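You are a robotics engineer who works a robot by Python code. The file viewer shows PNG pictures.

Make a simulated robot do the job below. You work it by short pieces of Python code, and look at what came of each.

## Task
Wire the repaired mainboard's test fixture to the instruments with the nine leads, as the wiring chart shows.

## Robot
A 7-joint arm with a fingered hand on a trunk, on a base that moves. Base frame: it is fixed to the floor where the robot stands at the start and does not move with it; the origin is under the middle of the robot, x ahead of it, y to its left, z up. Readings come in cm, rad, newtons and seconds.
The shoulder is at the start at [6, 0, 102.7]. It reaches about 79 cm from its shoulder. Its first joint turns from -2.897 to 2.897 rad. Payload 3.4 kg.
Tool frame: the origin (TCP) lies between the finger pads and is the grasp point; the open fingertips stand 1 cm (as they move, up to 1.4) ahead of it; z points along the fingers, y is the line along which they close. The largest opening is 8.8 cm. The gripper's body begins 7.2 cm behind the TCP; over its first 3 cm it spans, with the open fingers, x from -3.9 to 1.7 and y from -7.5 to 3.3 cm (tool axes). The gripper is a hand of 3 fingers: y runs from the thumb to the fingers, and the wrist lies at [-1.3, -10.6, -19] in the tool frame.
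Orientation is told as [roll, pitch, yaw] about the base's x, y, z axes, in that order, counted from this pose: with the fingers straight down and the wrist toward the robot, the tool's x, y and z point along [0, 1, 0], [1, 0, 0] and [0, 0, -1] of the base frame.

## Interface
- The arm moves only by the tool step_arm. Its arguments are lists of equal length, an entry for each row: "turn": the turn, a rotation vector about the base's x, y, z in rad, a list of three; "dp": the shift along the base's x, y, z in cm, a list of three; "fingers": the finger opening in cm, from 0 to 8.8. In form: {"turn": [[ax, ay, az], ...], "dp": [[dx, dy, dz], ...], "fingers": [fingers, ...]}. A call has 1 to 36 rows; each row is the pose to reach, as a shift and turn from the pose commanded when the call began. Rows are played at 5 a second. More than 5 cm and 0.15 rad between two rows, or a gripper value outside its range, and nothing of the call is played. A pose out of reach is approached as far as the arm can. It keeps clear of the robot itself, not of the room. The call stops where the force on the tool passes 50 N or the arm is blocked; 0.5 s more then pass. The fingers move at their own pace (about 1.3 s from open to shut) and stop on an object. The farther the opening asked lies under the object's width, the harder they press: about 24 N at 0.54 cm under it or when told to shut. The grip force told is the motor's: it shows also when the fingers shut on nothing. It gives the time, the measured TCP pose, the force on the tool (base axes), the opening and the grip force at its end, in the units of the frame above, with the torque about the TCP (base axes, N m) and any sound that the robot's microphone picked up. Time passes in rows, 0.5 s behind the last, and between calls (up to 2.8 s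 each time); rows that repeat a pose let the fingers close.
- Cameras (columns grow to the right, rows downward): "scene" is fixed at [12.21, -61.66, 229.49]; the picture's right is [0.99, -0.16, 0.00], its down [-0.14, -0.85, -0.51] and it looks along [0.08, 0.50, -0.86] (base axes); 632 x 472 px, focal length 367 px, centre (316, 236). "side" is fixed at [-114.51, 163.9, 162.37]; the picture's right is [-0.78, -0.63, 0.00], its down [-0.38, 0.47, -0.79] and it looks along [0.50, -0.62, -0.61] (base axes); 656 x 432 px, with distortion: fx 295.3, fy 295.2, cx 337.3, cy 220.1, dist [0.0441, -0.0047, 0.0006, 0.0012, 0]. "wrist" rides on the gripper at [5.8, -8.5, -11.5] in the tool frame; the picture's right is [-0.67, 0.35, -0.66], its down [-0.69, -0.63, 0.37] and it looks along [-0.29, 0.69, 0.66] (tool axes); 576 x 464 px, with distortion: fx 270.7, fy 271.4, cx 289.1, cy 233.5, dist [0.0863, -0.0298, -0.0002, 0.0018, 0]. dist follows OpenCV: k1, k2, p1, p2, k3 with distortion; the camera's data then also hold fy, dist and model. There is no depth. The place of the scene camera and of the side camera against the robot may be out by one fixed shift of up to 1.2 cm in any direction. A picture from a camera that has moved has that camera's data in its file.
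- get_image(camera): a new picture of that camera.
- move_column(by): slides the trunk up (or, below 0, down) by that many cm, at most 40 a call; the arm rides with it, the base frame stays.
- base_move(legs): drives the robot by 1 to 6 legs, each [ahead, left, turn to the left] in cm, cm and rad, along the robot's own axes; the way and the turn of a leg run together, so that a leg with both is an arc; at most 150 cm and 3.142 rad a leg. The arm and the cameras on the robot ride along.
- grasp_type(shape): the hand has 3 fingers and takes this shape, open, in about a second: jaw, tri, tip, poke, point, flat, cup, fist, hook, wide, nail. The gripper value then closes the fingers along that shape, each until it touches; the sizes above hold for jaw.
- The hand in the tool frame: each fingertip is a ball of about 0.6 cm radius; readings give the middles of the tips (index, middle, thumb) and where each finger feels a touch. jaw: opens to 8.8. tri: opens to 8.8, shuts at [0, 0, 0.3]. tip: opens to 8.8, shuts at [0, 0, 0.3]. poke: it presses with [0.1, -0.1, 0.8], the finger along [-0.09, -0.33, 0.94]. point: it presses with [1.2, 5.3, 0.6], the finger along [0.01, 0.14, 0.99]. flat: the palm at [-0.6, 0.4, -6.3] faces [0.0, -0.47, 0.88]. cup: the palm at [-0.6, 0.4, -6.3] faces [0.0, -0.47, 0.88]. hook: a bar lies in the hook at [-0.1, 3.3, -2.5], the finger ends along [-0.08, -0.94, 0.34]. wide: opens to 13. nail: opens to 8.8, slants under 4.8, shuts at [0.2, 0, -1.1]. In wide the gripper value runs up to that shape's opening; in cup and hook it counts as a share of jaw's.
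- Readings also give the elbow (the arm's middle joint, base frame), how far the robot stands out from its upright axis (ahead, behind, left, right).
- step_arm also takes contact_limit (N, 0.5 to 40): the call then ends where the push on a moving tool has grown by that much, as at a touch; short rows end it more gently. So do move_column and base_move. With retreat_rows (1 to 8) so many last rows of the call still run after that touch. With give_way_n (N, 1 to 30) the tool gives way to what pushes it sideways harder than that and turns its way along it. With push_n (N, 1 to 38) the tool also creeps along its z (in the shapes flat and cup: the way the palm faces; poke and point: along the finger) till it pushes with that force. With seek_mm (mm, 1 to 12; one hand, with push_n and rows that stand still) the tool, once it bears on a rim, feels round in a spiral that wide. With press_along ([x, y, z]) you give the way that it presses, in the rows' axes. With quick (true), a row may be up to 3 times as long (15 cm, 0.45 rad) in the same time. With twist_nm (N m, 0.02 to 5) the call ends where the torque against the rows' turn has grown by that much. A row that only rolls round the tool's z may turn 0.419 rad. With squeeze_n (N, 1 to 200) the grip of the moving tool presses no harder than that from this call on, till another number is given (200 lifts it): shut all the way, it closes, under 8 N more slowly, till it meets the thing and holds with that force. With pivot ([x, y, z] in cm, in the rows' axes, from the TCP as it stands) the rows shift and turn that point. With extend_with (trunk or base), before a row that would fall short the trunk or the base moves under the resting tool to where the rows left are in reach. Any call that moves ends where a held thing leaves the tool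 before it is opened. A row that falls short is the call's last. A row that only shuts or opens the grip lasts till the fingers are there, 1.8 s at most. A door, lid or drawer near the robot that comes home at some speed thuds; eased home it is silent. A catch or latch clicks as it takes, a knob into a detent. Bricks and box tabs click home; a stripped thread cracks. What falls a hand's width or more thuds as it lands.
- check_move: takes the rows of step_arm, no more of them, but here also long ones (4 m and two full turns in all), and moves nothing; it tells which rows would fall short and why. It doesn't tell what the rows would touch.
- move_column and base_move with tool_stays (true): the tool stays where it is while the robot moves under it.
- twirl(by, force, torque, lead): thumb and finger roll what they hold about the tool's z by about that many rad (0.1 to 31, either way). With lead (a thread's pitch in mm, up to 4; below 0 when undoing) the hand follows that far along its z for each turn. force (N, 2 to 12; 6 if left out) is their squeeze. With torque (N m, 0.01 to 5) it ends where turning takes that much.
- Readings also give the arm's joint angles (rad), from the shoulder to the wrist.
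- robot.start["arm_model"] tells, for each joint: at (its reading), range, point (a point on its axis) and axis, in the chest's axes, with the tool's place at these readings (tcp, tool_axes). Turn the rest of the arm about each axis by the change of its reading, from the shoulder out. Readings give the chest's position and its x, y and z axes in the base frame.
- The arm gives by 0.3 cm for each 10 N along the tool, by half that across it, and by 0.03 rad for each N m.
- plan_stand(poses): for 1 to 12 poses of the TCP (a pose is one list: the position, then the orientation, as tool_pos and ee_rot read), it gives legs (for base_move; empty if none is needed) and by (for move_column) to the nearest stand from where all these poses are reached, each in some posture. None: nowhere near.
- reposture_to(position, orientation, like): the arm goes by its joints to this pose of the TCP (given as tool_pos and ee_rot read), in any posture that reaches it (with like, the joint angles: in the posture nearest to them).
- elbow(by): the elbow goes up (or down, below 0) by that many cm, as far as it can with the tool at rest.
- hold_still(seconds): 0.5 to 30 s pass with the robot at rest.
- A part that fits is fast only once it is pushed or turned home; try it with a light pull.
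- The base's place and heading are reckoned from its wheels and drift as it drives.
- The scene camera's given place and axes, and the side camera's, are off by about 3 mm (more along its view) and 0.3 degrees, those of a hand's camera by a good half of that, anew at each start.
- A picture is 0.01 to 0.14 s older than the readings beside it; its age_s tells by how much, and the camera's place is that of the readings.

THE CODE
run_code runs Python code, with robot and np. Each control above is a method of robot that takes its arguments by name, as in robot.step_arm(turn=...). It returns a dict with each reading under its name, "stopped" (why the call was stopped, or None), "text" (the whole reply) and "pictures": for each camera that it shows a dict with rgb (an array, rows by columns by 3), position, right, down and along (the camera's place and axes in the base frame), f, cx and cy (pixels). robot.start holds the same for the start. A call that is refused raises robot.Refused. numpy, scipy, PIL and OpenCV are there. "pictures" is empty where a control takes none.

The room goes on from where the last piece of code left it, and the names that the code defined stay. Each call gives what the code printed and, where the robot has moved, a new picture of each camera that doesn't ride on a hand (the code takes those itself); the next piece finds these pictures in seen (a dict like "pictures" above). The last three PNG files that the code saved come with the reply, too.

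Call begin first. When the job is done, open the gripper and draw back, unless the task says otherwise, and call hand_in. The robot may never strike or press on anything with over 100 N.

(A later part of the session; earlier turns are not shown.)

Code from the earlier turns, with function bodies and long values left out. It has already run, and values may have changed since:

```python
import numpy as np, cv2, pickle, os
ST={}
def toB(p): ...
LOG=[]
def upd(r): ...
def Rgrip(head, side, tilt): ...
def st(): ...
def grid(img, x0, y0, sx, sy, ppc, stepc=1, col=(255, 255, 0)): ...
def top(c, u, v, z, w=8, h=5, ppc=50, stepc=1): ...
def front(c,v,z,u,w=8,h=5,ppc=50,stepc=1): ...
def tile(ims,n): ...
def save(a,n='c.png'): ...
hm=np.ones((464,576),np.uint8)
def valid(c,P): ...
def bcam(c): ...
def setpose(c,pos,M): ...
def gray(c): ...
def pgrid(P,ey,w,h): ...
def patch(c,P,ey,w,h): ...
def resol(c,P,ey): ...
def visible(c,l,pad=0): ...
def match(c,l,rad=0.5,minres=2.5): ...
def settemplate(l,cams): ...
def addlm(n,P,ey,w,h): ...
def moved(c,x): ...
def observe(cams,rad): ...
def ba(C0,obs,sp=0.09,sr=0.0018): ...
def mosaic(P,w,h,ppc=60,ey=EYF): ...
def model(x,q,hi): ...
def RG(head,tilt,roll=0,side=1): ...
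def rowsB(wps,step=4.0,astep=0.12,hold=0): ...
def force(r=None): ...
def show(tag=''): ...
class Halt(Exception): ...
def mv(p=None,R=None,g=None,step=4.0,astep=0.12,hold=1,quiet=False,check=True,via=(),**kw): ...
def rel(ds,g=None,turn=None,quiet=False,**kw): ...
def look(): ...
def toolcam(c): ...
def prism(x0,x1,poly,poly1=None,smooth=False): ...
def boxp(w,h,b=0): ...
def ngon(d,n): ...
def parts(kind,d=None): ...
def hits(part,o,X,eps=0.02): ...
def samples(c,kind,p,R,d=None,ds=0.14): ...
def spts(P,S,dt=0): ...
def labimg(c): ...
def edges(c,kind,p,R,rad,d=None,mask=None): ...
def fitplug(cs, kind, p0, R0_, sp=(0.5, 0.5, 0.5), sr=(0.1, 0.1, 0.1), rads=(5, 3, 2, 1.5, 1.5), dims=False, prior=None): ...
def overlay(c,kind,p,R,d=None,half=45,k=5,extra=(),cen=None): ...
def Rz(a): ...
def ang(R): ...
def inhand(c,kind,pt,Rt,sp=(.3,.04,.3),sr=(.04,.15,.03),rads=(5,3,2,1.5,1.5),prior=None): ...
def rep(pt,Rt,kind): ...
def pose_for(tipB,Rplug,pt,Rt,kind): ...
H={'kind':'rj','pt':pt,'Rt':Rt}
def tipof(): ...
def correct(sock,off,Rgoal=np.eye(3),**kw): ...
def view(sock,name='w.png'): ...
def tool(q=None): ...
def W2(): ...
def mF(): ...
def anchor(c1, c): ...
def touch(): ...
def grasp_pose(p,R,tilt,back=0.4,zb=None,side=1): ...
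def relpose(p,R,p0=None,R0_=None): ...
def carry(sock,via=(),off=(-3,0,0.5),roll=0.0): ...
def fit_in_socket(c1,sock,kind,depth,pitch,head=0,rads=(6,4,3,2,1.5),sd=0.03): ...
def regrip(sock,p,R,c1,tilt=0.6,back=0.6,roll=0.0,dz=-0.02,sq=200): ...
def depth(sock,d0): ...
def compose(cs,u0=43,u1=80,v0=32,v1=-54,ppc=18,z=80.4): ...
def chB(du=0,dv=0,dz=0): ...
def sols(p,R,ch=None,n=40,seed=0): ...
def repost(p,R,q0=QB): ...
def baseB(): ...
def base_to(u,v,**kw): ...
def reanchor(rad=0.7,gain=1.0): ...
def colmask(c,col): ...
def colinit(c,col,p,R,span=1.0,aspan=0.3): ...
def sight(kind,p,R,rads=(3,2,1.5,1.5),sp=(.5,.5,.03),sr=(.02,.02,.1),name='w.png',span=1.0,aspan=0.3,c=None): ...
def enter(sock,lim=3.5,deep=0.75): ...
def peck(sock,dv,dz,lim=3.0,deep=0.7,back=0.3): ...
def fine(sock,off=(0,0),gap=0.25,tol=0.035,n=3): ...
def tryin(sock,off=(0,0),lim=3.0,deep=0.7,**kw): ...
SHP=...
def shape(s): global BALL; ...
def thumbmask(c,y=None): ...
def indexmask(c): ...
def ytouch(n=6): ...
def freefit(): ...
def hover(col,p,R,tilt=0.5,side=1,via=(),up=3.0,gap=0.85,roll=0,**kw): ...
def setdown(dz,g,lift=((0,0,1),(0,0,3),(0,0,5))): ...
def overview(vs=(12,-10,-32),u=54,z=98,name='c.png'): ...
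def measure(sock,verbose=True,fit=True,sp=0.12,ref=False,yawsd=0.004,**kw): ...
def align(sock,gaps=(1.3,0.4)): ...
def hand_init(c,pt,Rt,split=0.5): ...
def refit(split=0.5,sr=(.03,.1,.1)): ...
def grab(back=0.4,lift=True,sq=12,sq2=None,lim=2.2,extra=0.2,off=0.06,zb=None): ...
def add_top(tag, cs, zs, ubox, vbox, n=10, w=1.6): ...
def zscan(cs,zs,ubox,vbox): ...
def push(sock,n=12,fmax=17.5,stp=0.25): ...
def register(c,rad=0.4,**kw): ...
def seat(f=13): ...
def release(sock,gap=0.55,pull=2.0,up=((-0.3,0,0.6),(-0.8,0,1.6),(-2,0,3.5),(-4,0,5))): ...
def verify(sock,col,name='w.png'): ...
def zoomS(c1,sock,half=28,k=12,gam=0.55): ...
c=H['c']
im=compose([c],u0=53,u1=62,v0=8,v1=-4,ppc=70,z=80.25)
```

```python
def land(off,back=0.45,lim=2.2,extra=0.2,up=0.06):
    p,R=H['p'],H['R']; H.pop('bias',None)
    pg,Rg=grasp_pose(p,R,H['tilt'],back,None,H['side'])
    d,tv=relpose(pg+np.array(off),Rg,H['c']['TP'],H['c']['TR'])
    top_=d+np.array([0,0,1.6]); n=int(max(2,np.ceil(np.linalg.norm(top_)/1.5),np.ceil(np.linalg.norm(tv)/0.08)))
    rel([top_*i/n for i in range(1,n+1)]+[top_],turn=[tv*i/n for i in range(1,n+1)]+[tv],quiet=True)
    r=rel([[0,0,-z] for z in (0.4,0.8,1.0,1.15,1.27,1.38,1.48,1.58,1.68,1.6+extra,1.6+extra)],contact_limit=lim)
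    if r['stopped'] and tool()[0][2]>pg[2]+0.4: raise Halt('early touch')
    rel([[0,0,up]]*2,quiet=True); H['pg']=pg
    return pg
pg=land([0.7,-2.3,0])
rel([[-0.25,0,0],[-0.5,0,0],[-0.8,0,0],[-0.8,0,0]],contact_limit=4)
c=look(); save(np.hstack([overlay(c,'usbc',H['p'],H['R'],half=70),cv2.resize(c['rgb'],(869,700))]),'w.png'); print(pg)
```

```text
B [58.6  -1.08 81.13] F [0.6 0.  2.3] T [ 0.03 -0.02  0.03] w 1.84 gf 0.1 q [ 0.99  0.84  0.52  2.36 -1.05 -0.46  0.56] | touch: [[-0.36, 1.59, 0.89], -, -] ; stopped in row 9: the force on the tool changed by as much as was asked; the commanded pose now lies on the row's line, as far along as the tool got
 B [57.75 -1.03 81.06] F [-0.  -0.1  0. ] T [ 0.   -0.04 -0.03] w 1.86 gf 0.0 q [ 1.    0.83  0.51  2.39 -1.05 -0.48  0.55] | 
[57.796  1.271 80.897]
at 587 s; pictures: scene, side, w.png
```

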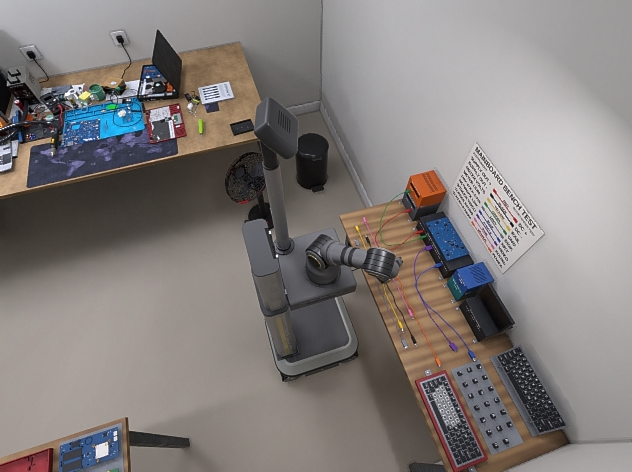

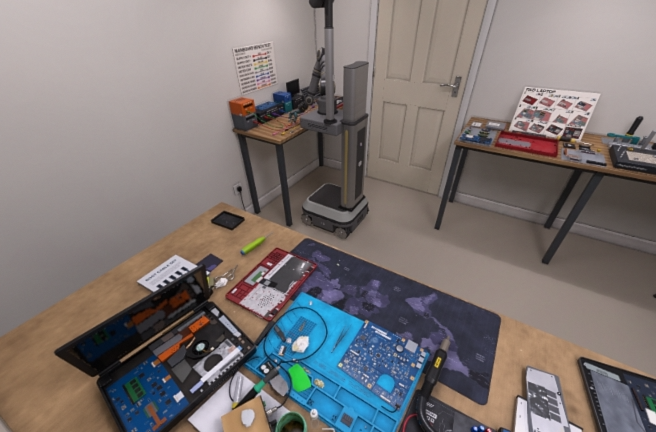

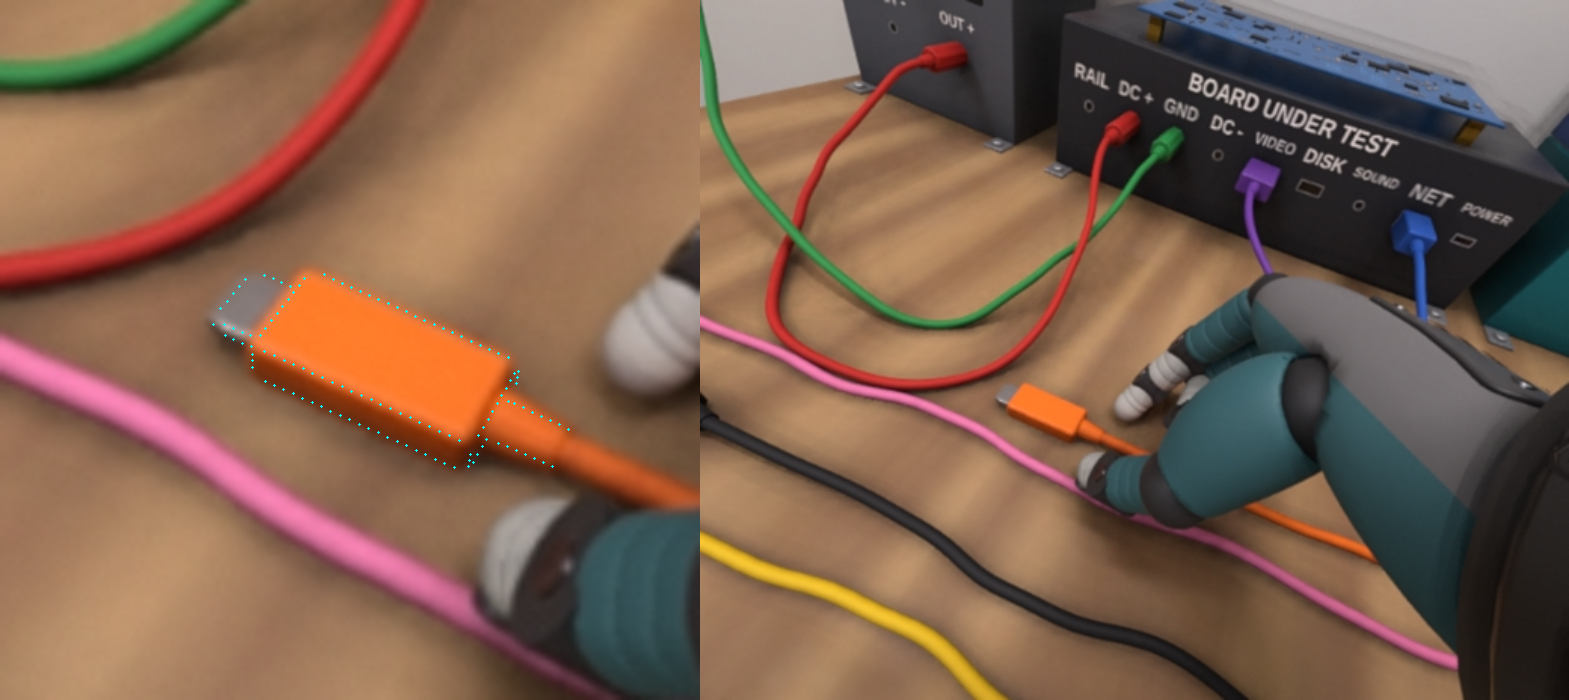

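```python
rel([[0,0.6,0],[0,1.2,0],[0,1.8,0],[0.03,2.3,0],[0.03,2.3,0]],contact_limit=4)
r=rel([[0,0,-0.05],[0,0,-0.1],[0,0,-0.15],[0,0,-0.15]],contact_limit=2)
def pinch(sq=8):
    p,R=H['p'],H['R']
    rel([[0,0,0]]*4,g=0.0,squeeze_n=sq)
    c=look(); H['pt']=c['TR'].T@(p-c['TP']); H['Rt']=c['TR'].T@R
    return refit(0.9,sr=(.03,.02,.1))
o=pinch(8)
rel([[0,0,0],[0,0,0.3],[0,0,0.6],[0,0,1.0],[0,0,1.0],[0,0,1.0]])
o2=refit(0.4,sr=(.02,.1,.04))
save(np.hstack([o,o2,cv2.resize(look()['rgb'],(683,550))]),'w.png')
```

```text
B [57.79  1.35 81.11] F [0.2 0.2 0.1] T [-0.   -0.01  0.03] w 1.86 gf 0.2 q [ 0.91  0.82  0.5   2.42 -0.89 -0.52  0.46] | touch: [[-0.43, 1.65, 0.88], -, -]
 B [57.58  1.33 81.01] F [0.9 0.2 1.6] T [0.04 0.04 0.04] w 1.97 gf 0.0 q [ 0.91  0.82  0.5   2.42 -0.89 -0.52  0.46] | touch: [[-0.38, 1.58, 0.9], -, [-0.44, -1.72, 0.93]] ; stopped in row 4: the force on the tool changed by as much as was asked; the commanded pose now lies on the row's line, as far along as the tool got
 B [57.71  1.31 81.02] F [0.2 0.1 0.5] T [-0.02 -0.05 -0.02] w 0.99 gf 4.3 q [ 0.91  0.82  0.5   2.42 -0.89 -0.52  0.46] | mean force: [-0.03, 0.08, 1.14] ; touch: [[-0.07, 0.51, 0.4], -, [-0.02, -0.8, 0.41]]
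 in tool [ 0.247 -0.167  0.67 ] axis [ 0.85  -0.029  0.526] | bench tip [57.465  3.894 80.566] head/pitch/roll deg [92.1  0.3 -0.6]
(51, 0.13) touch [-0.145 -0.038] [[-0.01, 0.95, 0.22], [-0.7, -0.26, -4.51], [-0.05, -1.25, 0.17]]
 B [57.62  1.39 81.87] F [ 0.2 -0.2  0. ] T [ 0.   -0.04  0.03] w 0.99 gf 4.0 q [ 0.93  0.78  0.53  2.44 -0.91 -0.5   0.49] | mean force: [-0.13, 0.4, -0.12] ; touch: [[0.06, 0.62, 0.29], -, [0.0, -0.72, 0.24]]
 in tool [ 0.23  -0.117  0.765] axis [ 0.859 -0.054  0.509] | bench tip [57.374  4.    81.358] head/pitch/roll deg [93.5 -0.7 -0.9]
(53, 0.23) touch [-0.098  0.003] [[0.05, 0.92, 0.35], [-0.7, -0.26, -4.51], [-0.05, -1.25, 0.17]]
at 592 s; pictures: scene, side, w.png
```

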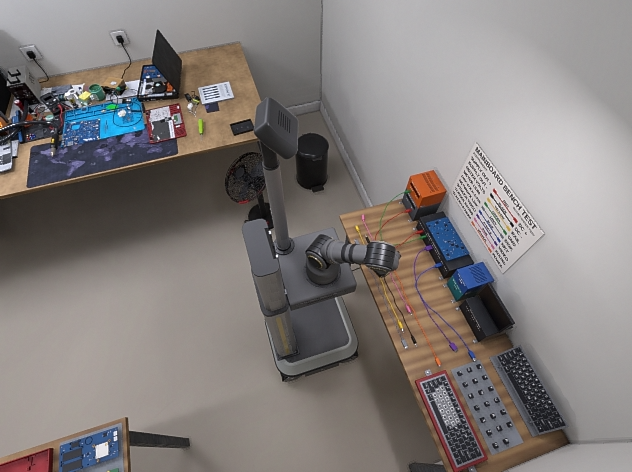

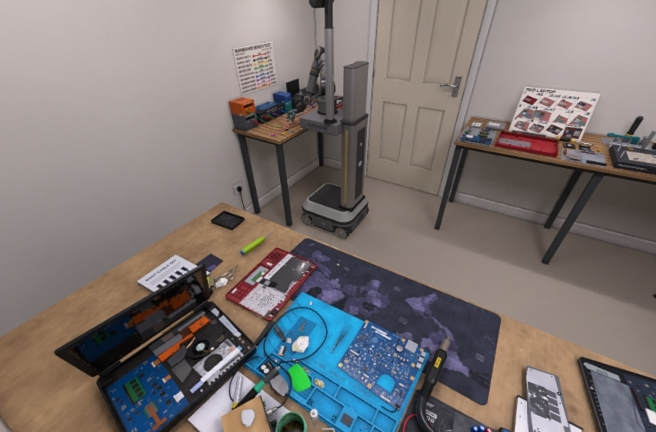

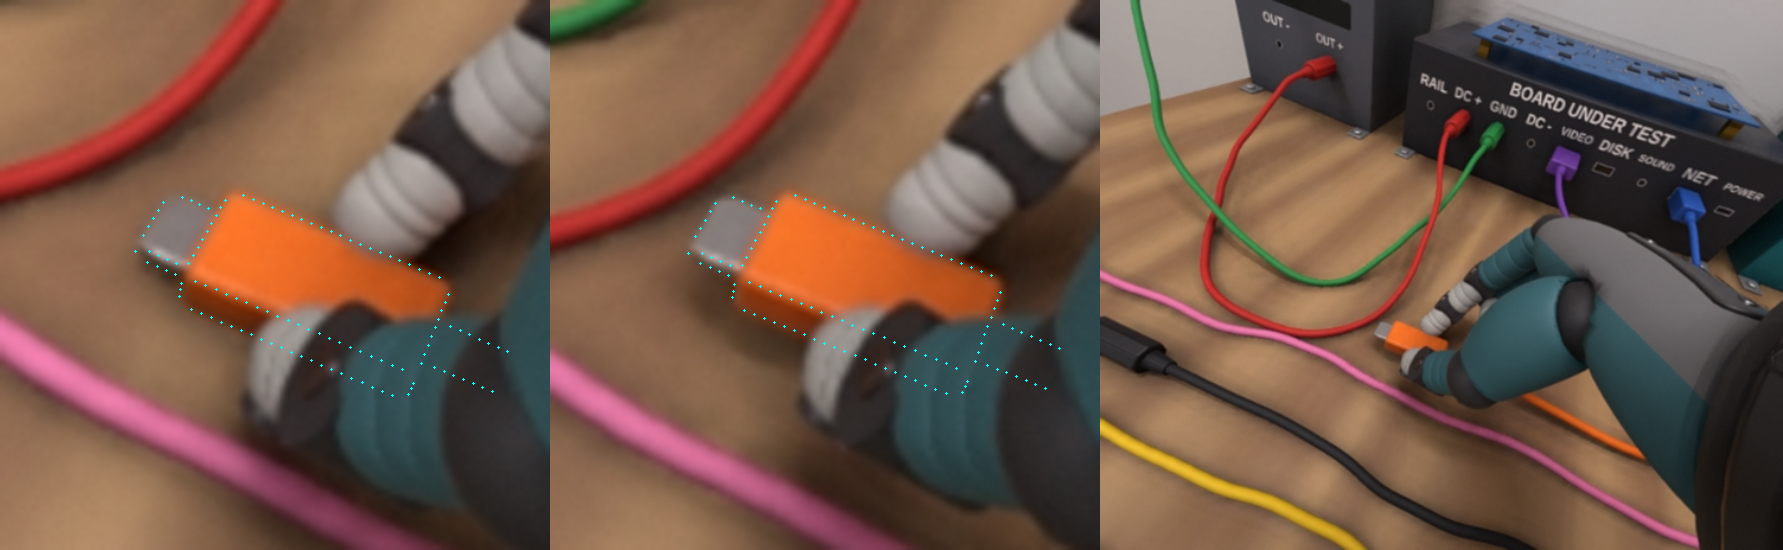

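```python
rel([[0,0,1],[0,0,2.5],[0,0,4],[0,0,4]])
carry('POWER',via=[([61,-4,86],RG(1.1,0.55)),([66,-12,86],RG(0.4,0.53))])
refit(0.5)
measure('POWER',ref=True,yawsd=0.02,sp=0.2); view('POWER')
```

```text
B [57.68  1.25 86.07] F [-0.2  0.5  1. ] T [-0.01 -0.03 -0.04] w 0.99 gf 3.9 q [ 1.05  0.61  0.68  2.5  -1.02 -0.43  0.69] | touch: [[0.14, 0.63, 0.31], -, [-0.01, -0.65, 0.3]]
 B [ 71.66 -13.9   85.37] F [ 0.2 -0.  -0.2] T [ 0.01 -0.01  0.01] w 0.99 gf 3.7 q [ 0.33  0.75  0.33  1.97  1.38 -0.82  0.1 ] | mean force: [0.27, 0.03, -0.2] ; touch: [[0.1, 0.56, 0.45], -, [-0.02, -0.74, 0.42]]
 in tool [ 0.315 -0.061  0.864] axis [ 0.934 -0.022  0.357] | bench tip [ 74.373 -13.934  85.13 ] head/pitch/roll deg [-1.8 -9.8 -0.7]
(65, 0.13) touch [-0.074  0.054] [[0.05, 0.92, 0.35], [-0.7, -0.26, -4.51], [0.12, -1.26, 0.25]]
 tip [-2.88  0.07  0.68] hpr [ -1.7 -10.1  -0.6] (66, 0.13) lm 17 d [ 0.05  0.04 -0.06] pt [ 0.33 -0.08  0.83] ax [ 0.936 -0.025  0.351] w 0.99 gf 3.7
at 598 s; pictures: scene, side, w.png
```

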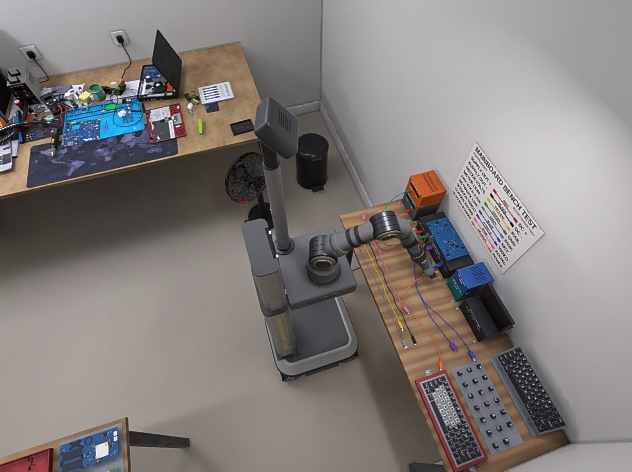

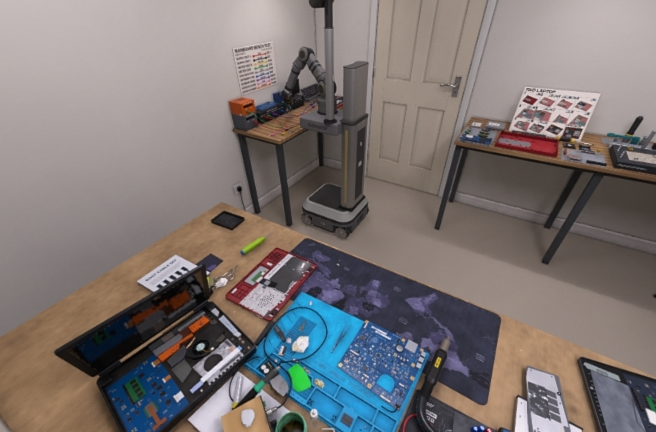

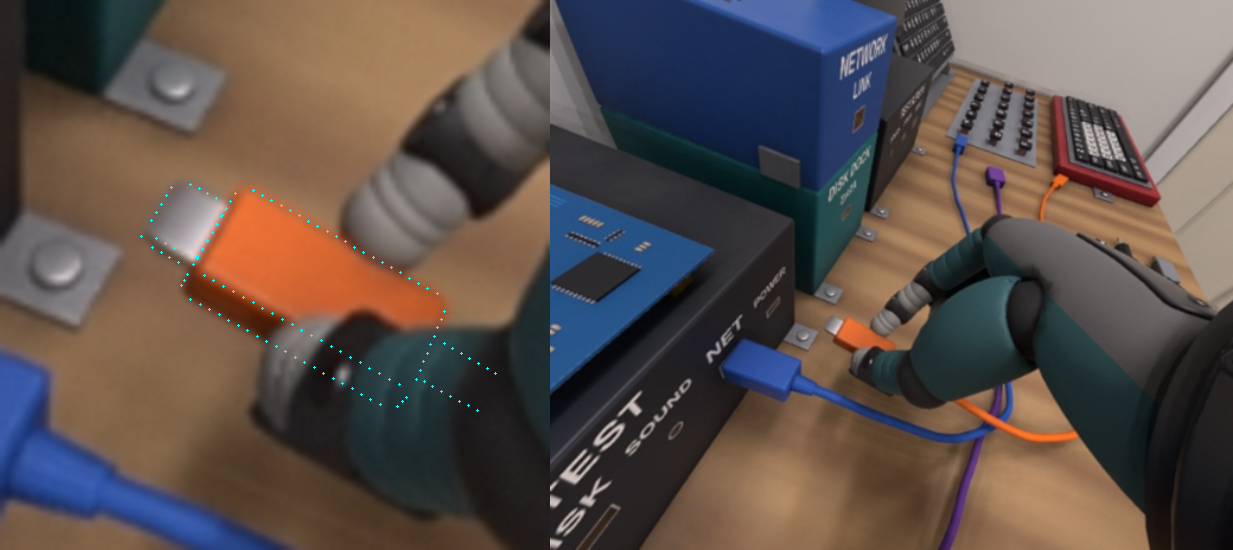

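```python
for g in (1.3,0.45):
    correct('POWER',[-g,0,0]); measure('POWER')
view('POWER'); save(zoomS(H['c'],'POWER'),'z.png')
```

```text
tip [-1.28 -0.07  0.14] hpr [-0.3 -3.5  0.4] (68, 0.19) lm 10 d [ 0.03 -0.11  0.03] pt [ 0.33 -0.07  0.86] ax [ 0.955 -0.026  0.296] w 0.79 gf 3.4
 tip [-0.4  -0.09  0.13] hpr [ 0.3 -2.3 -0.2] (70, 0.21) lm 2 d [ 0.02 -0.04 -0.02] pt [ 0.34 -0.08  0.89] ax [ 0.966 -0.026  0.257] w 0.79 gf 3.4
at 602 s; pictures: scene, side, w.png, z.png
```

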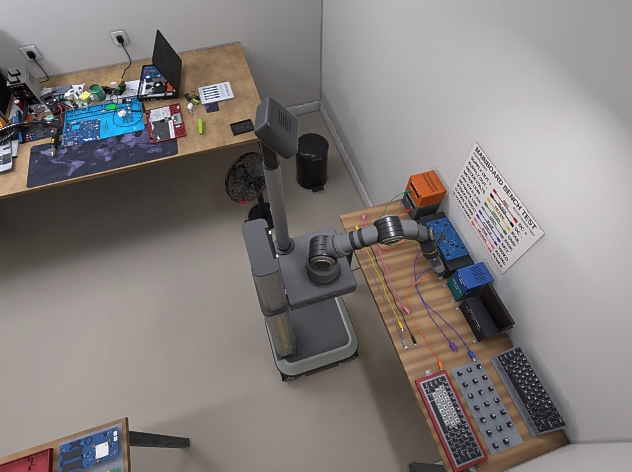

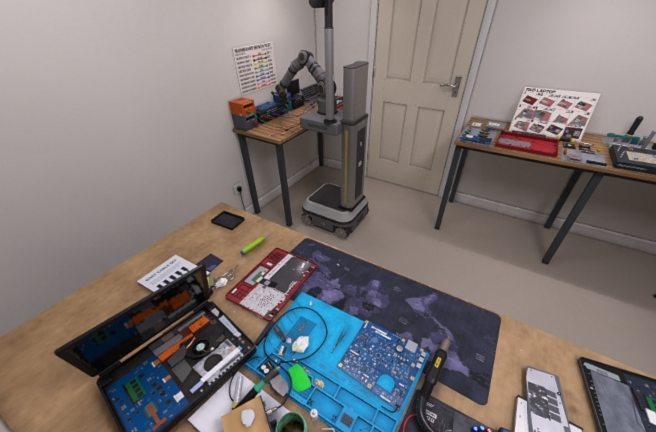

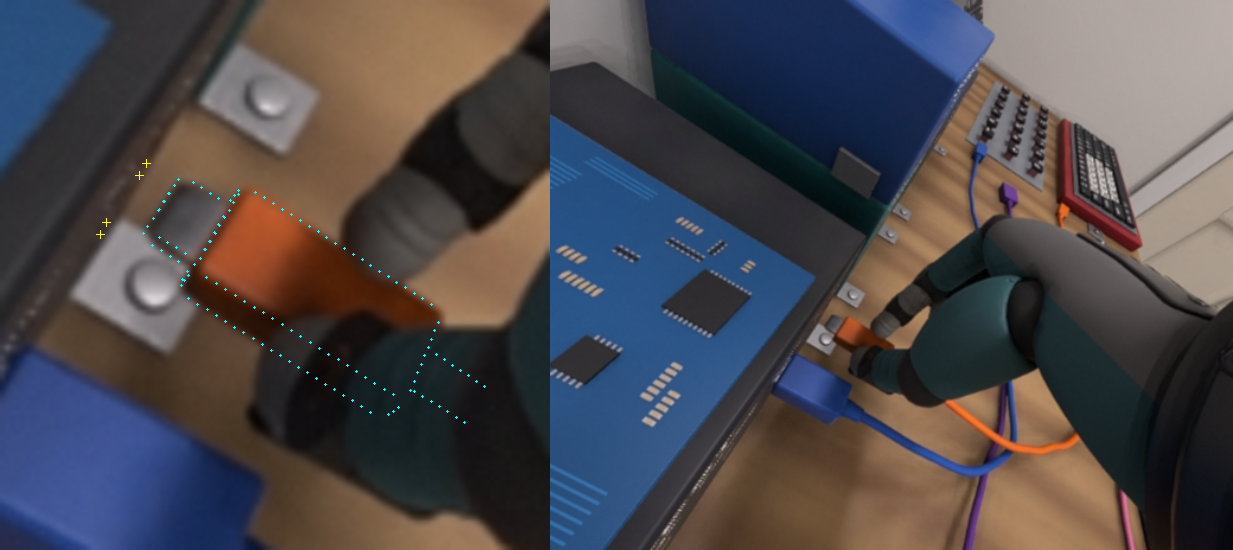

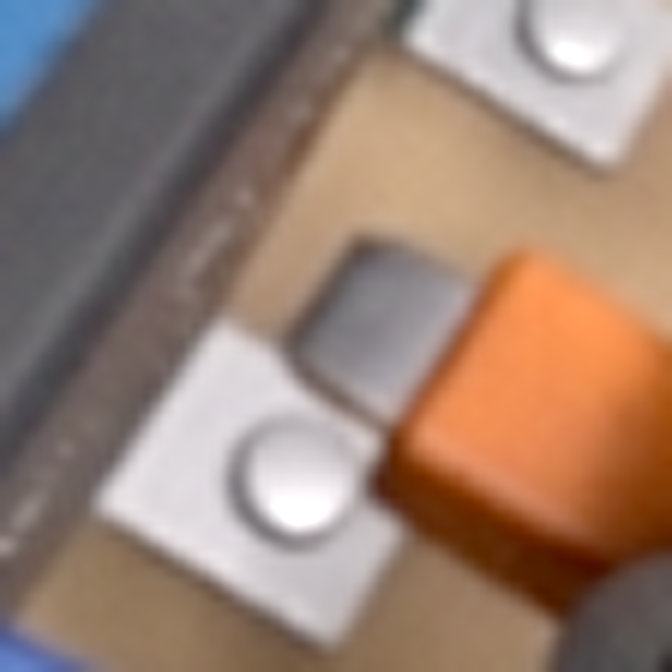

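```python
p0,R0_=tool(); dz=p0[2]-81.5
rel([[-1.5,-0.5,-0.8],[-3,-1.5,-dz*0.65],[-4,-2,-dz],[-4,-2,-dz]])
rel([[0,0,-0.2],[0,0,-0.4],[0,0,-0.5],[0,0,-0.5]],contact_limit=2)
rel([[0,0,0]]*3,g=2.2,quiet=True); rel([[0,0,1],[-0.5,0,2.5],[-1.5,0,4],[-1.5,0,4]])
save(look()['rgb'],'w.png')
```

```text
B [ 70.27 -16.16  81.61] F [-0.8  0.6  0. ] T [-0.01  0.03  0.01] w 0.92 gf 3.5 q [ 0.38  0.85  0.32  1.84  1.57 -0.8  -0.28] | touch: [[0.14, 0.52, 0.41], -, [-0.1, -0.83, 0.4]]
 B [ 70.22 -15.99  81.08] F [ 0.9 -0.7  1.7] T [ 0.01 -0.01  0.02] w 0.89 gf 3.8 q [ 0.37  0.86  0.32  1.84  1.57 -0.8  -0.27] | touch: [[0.11, 0.47, 0.37], -, [0.03, -0.8, 0.42]] ; stopped in row 4: the force on the tool changed by as much as was asked; the commanded pose now lies on the row's line, as far along as the tool got
 B [ 68.8  -15.97  85.17] F [-0.6  0.1 -0.4] T [0.02 0.04 0.01] w 2.25 gf 0.2 q [ 0.41  0.71  0.35  1.95  1.63 -0.8  -0.33] |
at 607 s; pictures: scene, side, w.png
```

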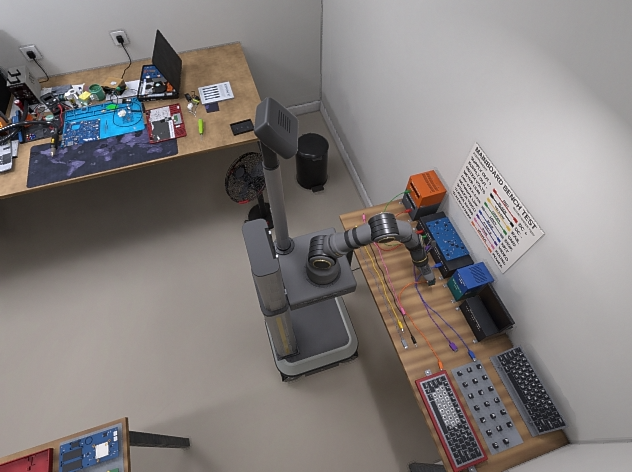

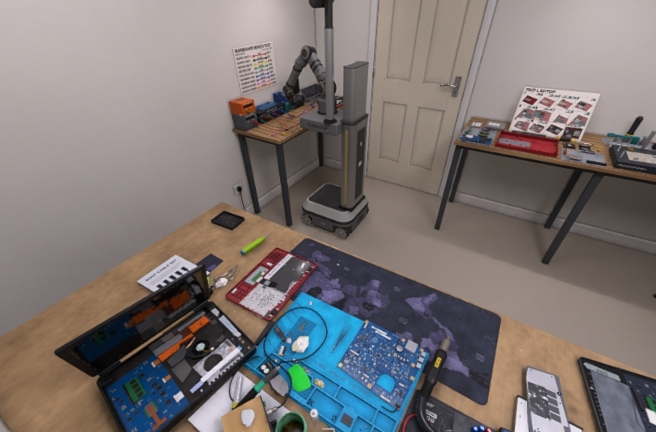

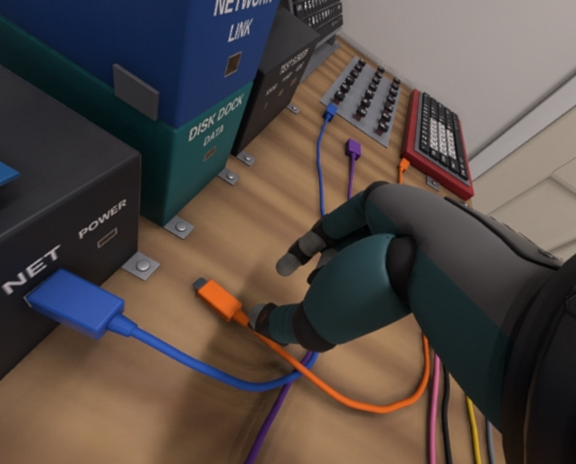

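```python
mv([68,-16.5,90],RG(0,0.42),hold=1)
shape('nail')
Rn=RG(0,0.42); ball=SHP['nail']['ball']
pb=np.array([75.2,-15.6,84.445+0.35])
mv(pb-Rn@ball+[-3,0,3],Rn,g=0.95,hold=6)
mv(pb-Rn@ball,Rn,hold=2,contact_limit=3)
r=rel([[0,0.15*i,0] for i in range(1,15)],contact_limit=1.5)
c=look(); c1,x,n=register(c)
print('ball centre',(c1['TP']+c1['TR']@ball).round(2),ST['r']['fingertips'],ST['r'].get('touch'))
save(cv2.resize(c['rgb'],None,fx=1.6,fy=1.6),'w.png')
rel([[0,-0.5,0],[0,-1,0],[-1.5,-1,1],[-3,-1,3]])
```

```text
B [ 67.98 -16.66  89.98] F [-0.5  0.5 -0.3] T [ 0.05  0.   -0.01] w 2.25 gf 0.1 q [ 0.44  0.51  0.35  2.11  1.55 -0.73 -0.22] | 
 B [ 72.44 -15.51  86.77] F [0.6 0.1 0.2] T [ 0.02  0.02 -0.02] w 1.13 gf 6.6 q [ 0.36  0.72  0.33  1.9   1.53 -0.78 -0.22] | mean force: [0.13, 0.11, -0.11]
 B [ 75.74 -15.64  83.63] F [ 0.   0.  -0.6] T [0.01 0.02 0.01] w 0.93 gf 0.0 q [ 0.32  0.89  0.31  1.71  1.53 -0.8  -0.24] | mean force: [0.22, -0.04, -0.08]
 B [ 75.49 -15.27  83.67] F [ 0.3 -1.1  0.2] T [ 0.02 -0.    0.04] w 0.94 gf 0.1 q [ 0.32  0.88  0.32  1.72  1.54 -0.81 -0.24] | touch: [-, -, [-0.04, -3.73, -1.68]] ; stopped in row 6: the force on the tool changed by as much as was asked; the commanded pose now lies on the row's line, as far along as the tool got
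register n 2 d [ 0.019 -0.041 -0.024] mrad [0. 0. 0.]
ball centre [ 75.21 -15.31  84.73] [[0.25, 1.11, -0.97], [-0.65, -0.33, -4.03], [0.19, -1.11, -1.11]] [None, None, [-0.04, -3.73, -1.68]]
 B [ 72.52 -16.29  86.54] F [-0.7 -0.4 -0.5] T [-0.03  0.01  0.  ] w 1.06 gf 0.0 q [ 0.37  0.73  0.32  1.88  1.54 -0.78 -0.23] |
at 617 s; pictures: scene, side, w.png
```

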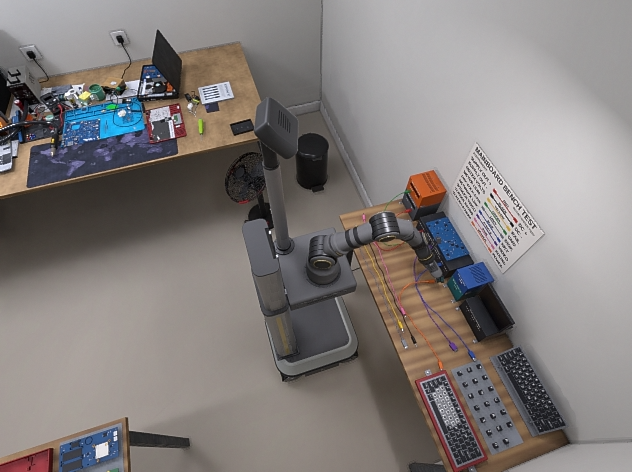

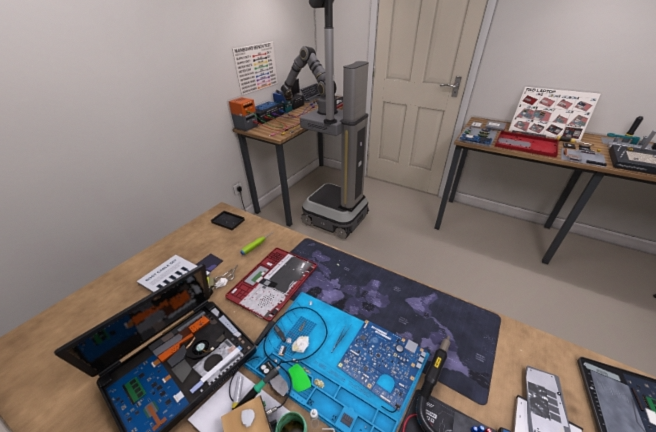

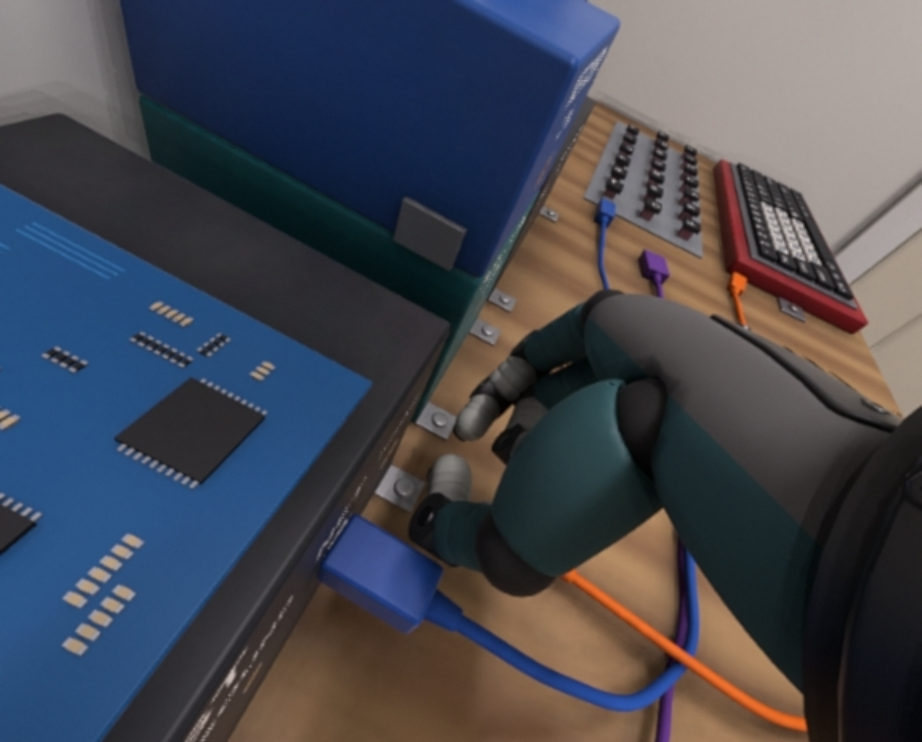

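```python
mv([68,-16,93],RG(0,0.42),hold=1)
shape('tip'); rel([[0,0,0]]*2,g=1.9,squeeze_n=200,quiet=True)
pics=[]
for p_,hd,t in(([64,-16,96],0.3,0.15),([62,-24,95],0.5,0.15),([60,-16,93],0.5,0.2)):
    try:
        mv(p_,RG(hd,t),hold=2); pics.append(look())
    except Exception as e: print(p_,e)
save(compose(pics,v0=10,v1=-54,ppc=22),'top.png'); save(pics[-1]['rgb'],'w.png')
```

```text
B [ 68.1  -15.86  93.15] F [ 0.9 -0.3 -0.2] T [ 0.01 -0.04  0.03] w 1.06 gf 0.2 q [ 0.43  0.42  0.37  2.12  1.68 -0.74 -0.34] | 
 B [ 64.11 -15.94  95.98] F [-0.3  1.2 -0.1] T [-0.   -0.01 -0.02] w 1.73 gf 0.0 q [ 0.57  0.22  0.44  2.19  1.98 -0.65 -1.06] | mean force: [-0.43, 0.27, 0.32]
 B [ 61.89 -24.07  95.11] F [ 0.5 -0.1  0.1] T [0.03 0.02 0.  ] w 1.73 gf 0.0 q [ 0.75  0.22  0.3   2.22  1.81 -0.31 -1.29] | mean force: [-0.02, 0.02, -0.07]
 B [ 60.08 -16.01  92.9 ] F [0.4 0.2 0.1] T [0.   0.03 0.  ] w 1.73 gf 0.0 q [ 0.6   0.14  0.34  2.44  1.48 -0.37 -0.73] | mean force: [-0.37, 0.45, 0.21]
at 625 s; pictures: scene, side, top.png, w.png
```

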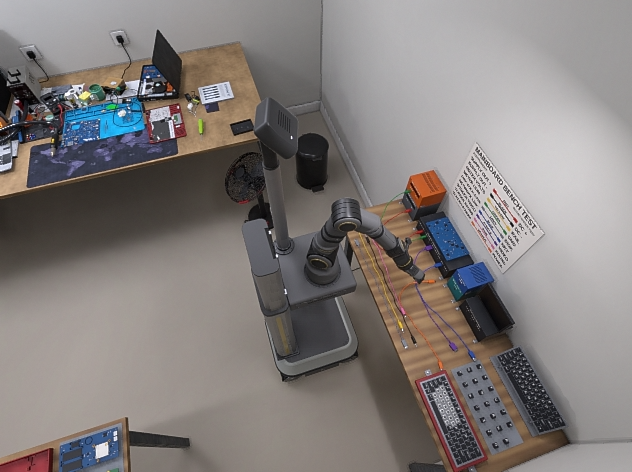

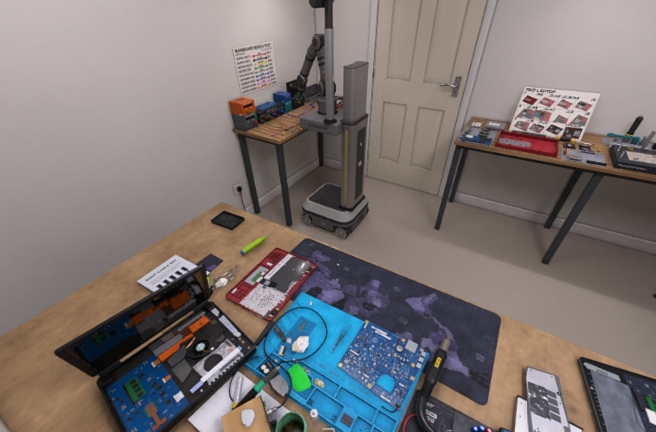

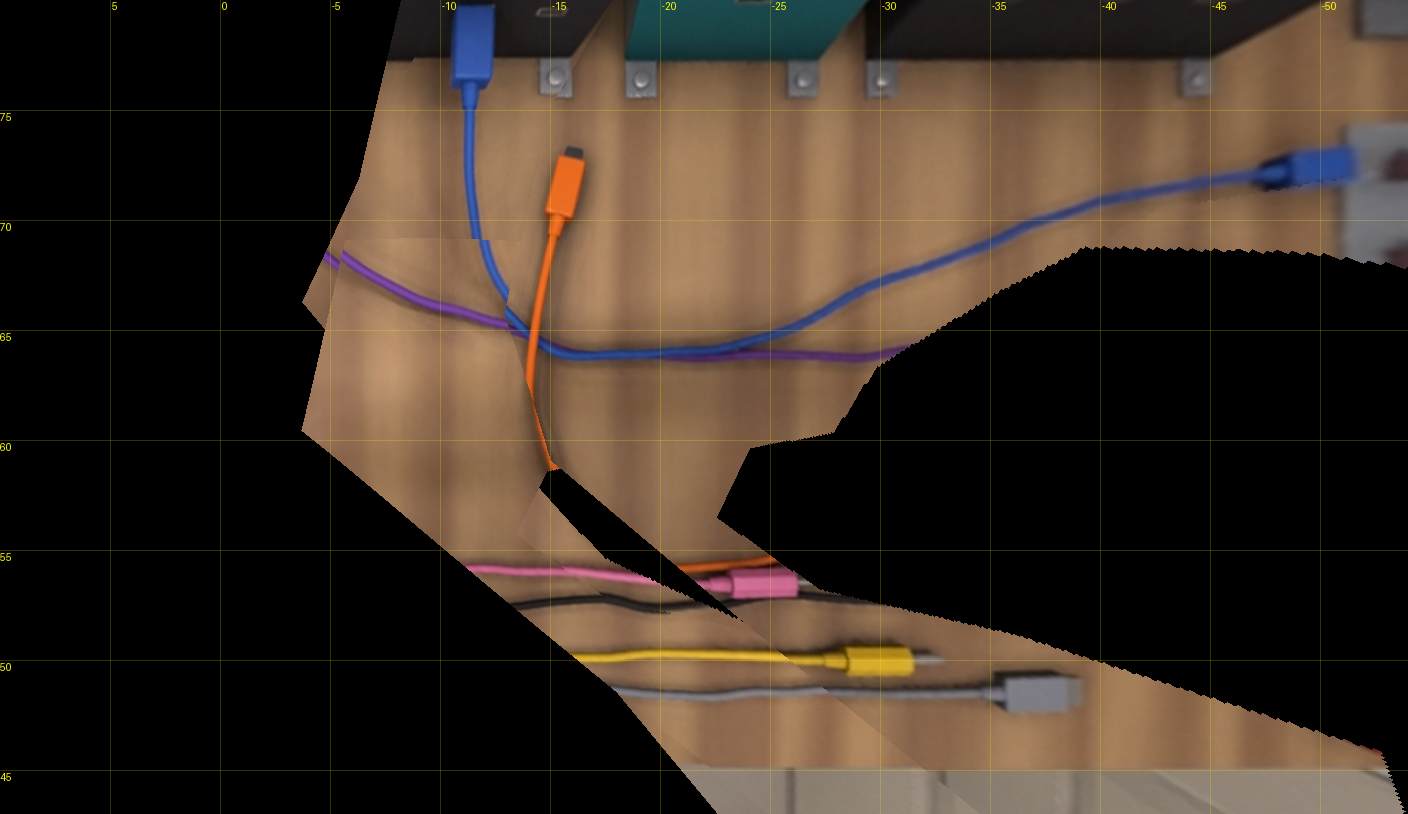

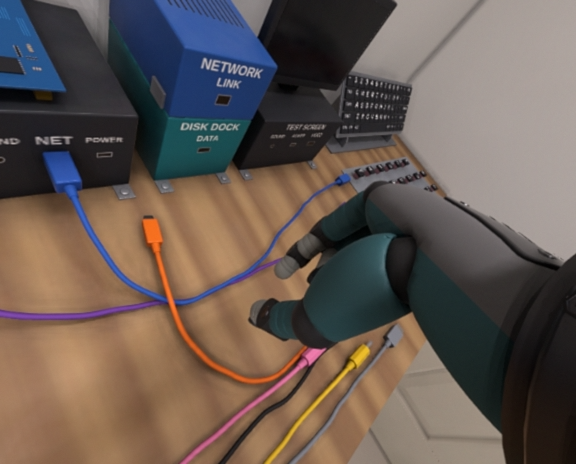

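```python
hover('orange',[71.3,-15.7],np.radians(-12),tilt=0.5,gap=0.7)
print(H['p'],np.degrees(ang(H['R'])))
```

```text
B [ 69.23 -15.16  83.83] F [-0.1 -0.4 -0.8] T [-0.   -0.02  0.01] w 1.73 gf 0.0 q [ 0.36  0.8   0.37  1.96  1.47 -0.94  0.12] | mean force: [0.34, -0.22, -0.47]
 plug [ 71.39 -15.88  80.33] hpr [-8.8  0.2 -0.3] (80, 0.31)
[ 71.388 -15.88   80.331] [-8.797  0.248 -0.333]
at 627 s; pictures: scene, side, w.png
```

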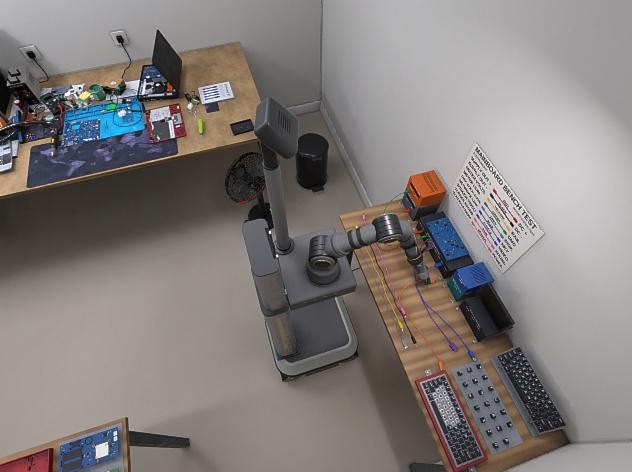

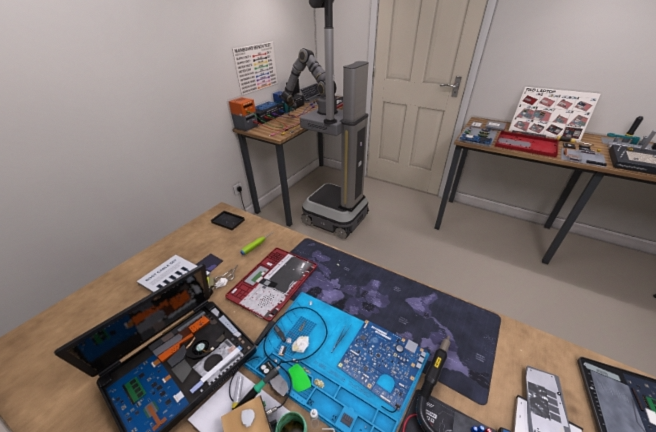

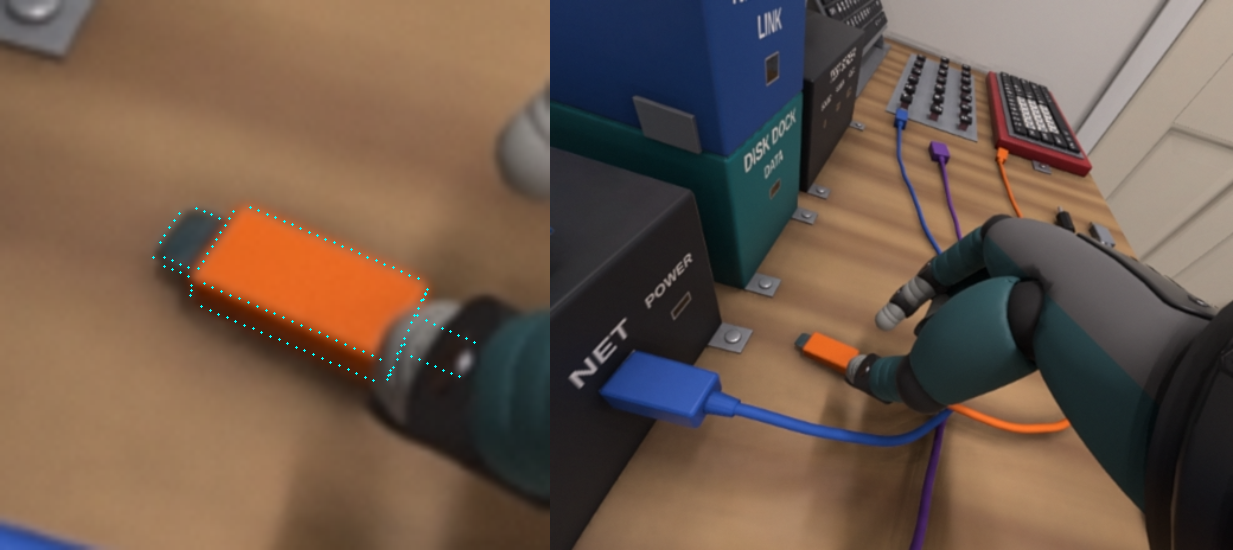

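```python
grab(back=0.3,lift=False,sq=8,lim=2.8,off=0.02)
p0,R0_=tool(); pl=p0+R0_@H['pt']; print(pl)
tgt=np.array([66.0,-18.3]); d=np.r_[tgt-pl[:2],0]
rel([[0,0,0.6],[0,0,1.5],d*0.3+[0,0,2.5],d*0.65+[0,0,2.5],d+[0,0,1.8],d+[0,0,1.0],d+[0,0,0.5],d+[0,0,0.25],d+[0,0,0.25]],
    turn=[[0,0,0],[0,0,0],[0,0,0.03],[0,0,0.06],[0,0,0.1],[0,0,0.1],[0,0,0.1],[0,0,0.1],[0,0,0.1]])
c=look(); a=c['rgb']
rel([[0,0,0]]*3,g=1.95,quiet=True)
c=look(); b=c['rgb']
rel([[0,0,1],[-0.5,0,2],[-1.3,0,2.8],[-1.3,0,2.8],[-1.3,0,2.8]])
c=look(); save(np.hstack([a,b,c['rgb']]),'w.png')
```

```text
B [ 70.76 -15.92  81.1 ] F [ 0.4 -0.5  1.3] T [ 0.04 -0.01  0.01] w 1.8 gf 0.1 q [ 0.35  0.91  0.33  1.88  1.38 -0.9   0.13] | touch: [-, -, [-0.34, -1.71, 1.05]] ; stopped in row 11: the force on the tool changed by as much as was asked; the commanded pose now lies on the row's line, as far along as the tool got
 B [ 70.81 -15.97  81.13] F [-0.3 -0.8  0.6] T [-0.   -0.01  0.  ] w 0.96 gf 3.9 q [ 0.35  0.91  0.33  1.87  1.38 -0.9   0.13] | mean force: [-0.2, 0.17, 1.1] ; touch: [[0.11, 0.57, 0.25], -, [-0.06, -0.78, 0.45]]
 in tool [ 0.225 -0.094  0.504] axis [ 0.873 -0.047  0.485] | bench tip [ 73.27  -16.16   80.777] head/pitch/roll deg [-6.1  0.4 -0.3]
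(51, 0.19) touch [-0.105  0.126] [[0.01, 1.0, 0.27], [-0.74, -0.34, -4.55], [0.07, -1.21, 0.27]]
[ 71.257 -15.944  80.791]
 B [ 65.59 -18.3   81.49] F [ 0.5  0.8 -0.5] T [-0.   -0.03 -0.03] w 0.97 gf 3.8 q [ 0.43  0.78  0.27  2.14  1.1  -0.81  0.31] | touch: [[0.11, 0.62, 0.4], -, [-0.01, -0.7, 0.1]]
 B [ 64.27 -18.15  84.14] F [ 0.7 -0.6 -0.3] T [ 0.01 -0.02 -0.06] w 1.92 gf 0.0 q [ 0.44  0.66  0.28  2.23  1.14 -0.78  0.28] | mean force: [-0.44, -0.17, -0.01]
at 638 s; pictures: scene, side, w.png
```

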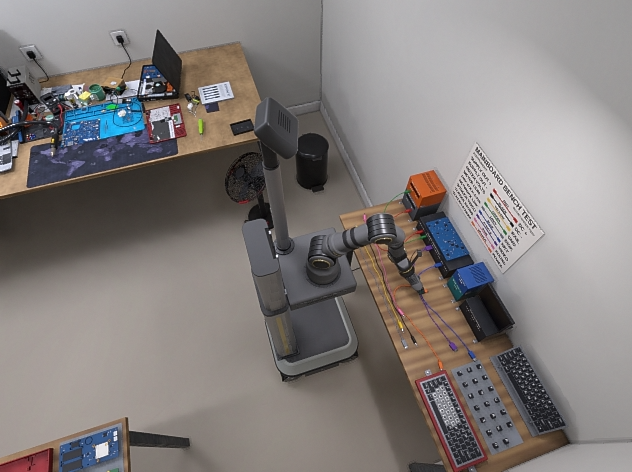

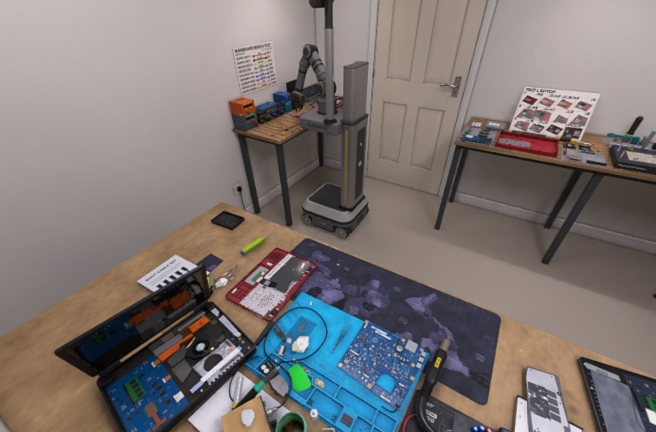

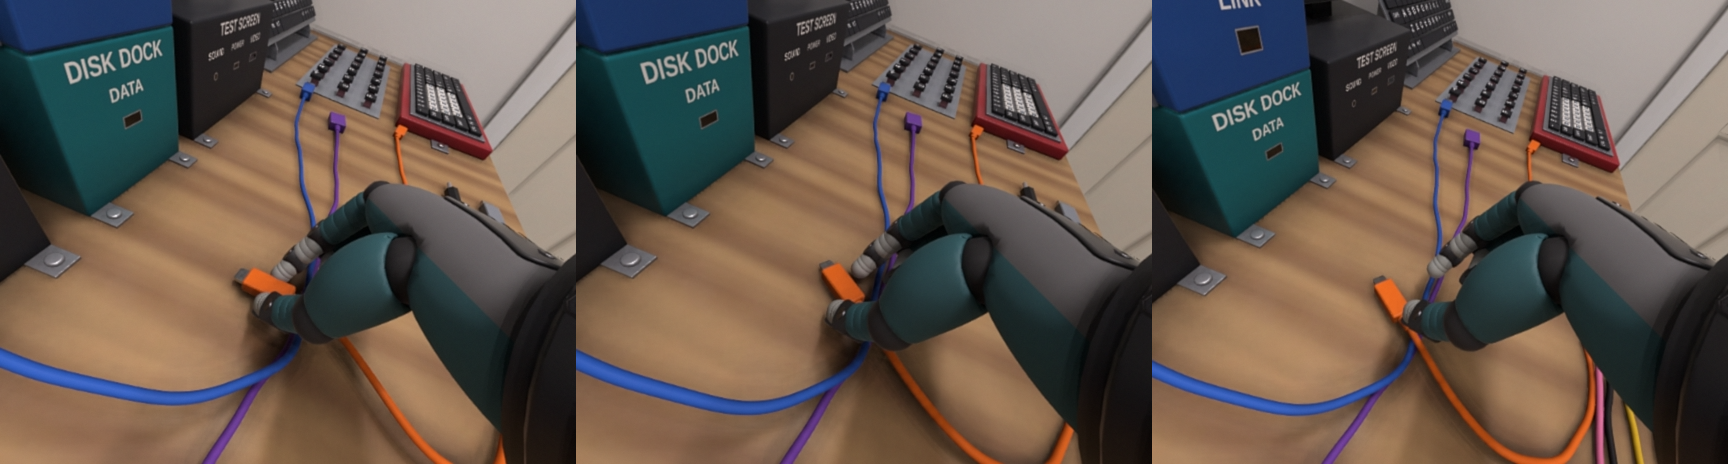

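```python
sight('usbc',np.array([66.3,-19.3,80.5]),Rz(-0.6)); p1,R1=H['p'].copy(),H['R'].copy(); cA=H['c']
hd=ang(R1)[0]
mv(p1+[-3.5,4,4.5],RG(-0.1,0.2),hold=2); cB=look()
hover('orange',p1,hd,tilt=0.42,gap=0.7); cC=H['c']
cs=[]
for c in (cA,cB,cC):
    c1,x,n=register(c); c1['pmask']=hm; cs.append(c1)
p2,R2,d,q=fitplug(cs,'usbc',H['p']+[0,0,0.1],H['R'],sp=(.5,.5,.5),sr=(.15,.2,.2),rads=(5,4,3,2,1.5))
print(p2.round(2),np.degrees(ang(R2)).round(1),q)
save(np.hstack([overlay(c,'usbc',p2,R2,half=50) for c in cs]),'w.png')
```

```text
plug [ 66.25 -18.51  80.5 ] hpr [-34.5   0.3  -0.2] (72, 0.47)
 B [ 62.85 -14.5   85.04] F [ 0.1 -0.6  0.4] T [ 0.02 -0.03  0.02] w 1.92 gf 0.1 q [ 0.39  0.62  0.37  2.12  1.74 -0.87 -0.3 ] | mean force: [-0.31, 0.37, 0.02]
 B [ 64.2  -17.48  83.72] F [0.8 0.4 0.4] T [-0.02 -0.01 -0.02] w 1.92 gf 0.1 q [ 0.34  0.8   0.33  1.89  1.87 -1.06  0.08] | mean force: [0.61, 0.18, -0.52]
 plug [ 66.2  -18.54  80.5 ] hpr [-33.5   0.1  -0.3] (86, 0.33)
register n 18 d [ 0.023 -0.094 -0.049] mrad [ 1.2 -1.5 -2.1]
register n 11 d [-0.073 -0.055 -0.07 ] mrad [-0.4  1.2 -0.4]
register n 7 d [ 0.059 -0.053 -0.011] mrad [ 0.6  0.3 -0.2]
[ 66.27 -18.82  80.22] [-36.9   6.2 -17.7] (180, 0.46)
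at 642 s; pictures: scene, side, w.png
```

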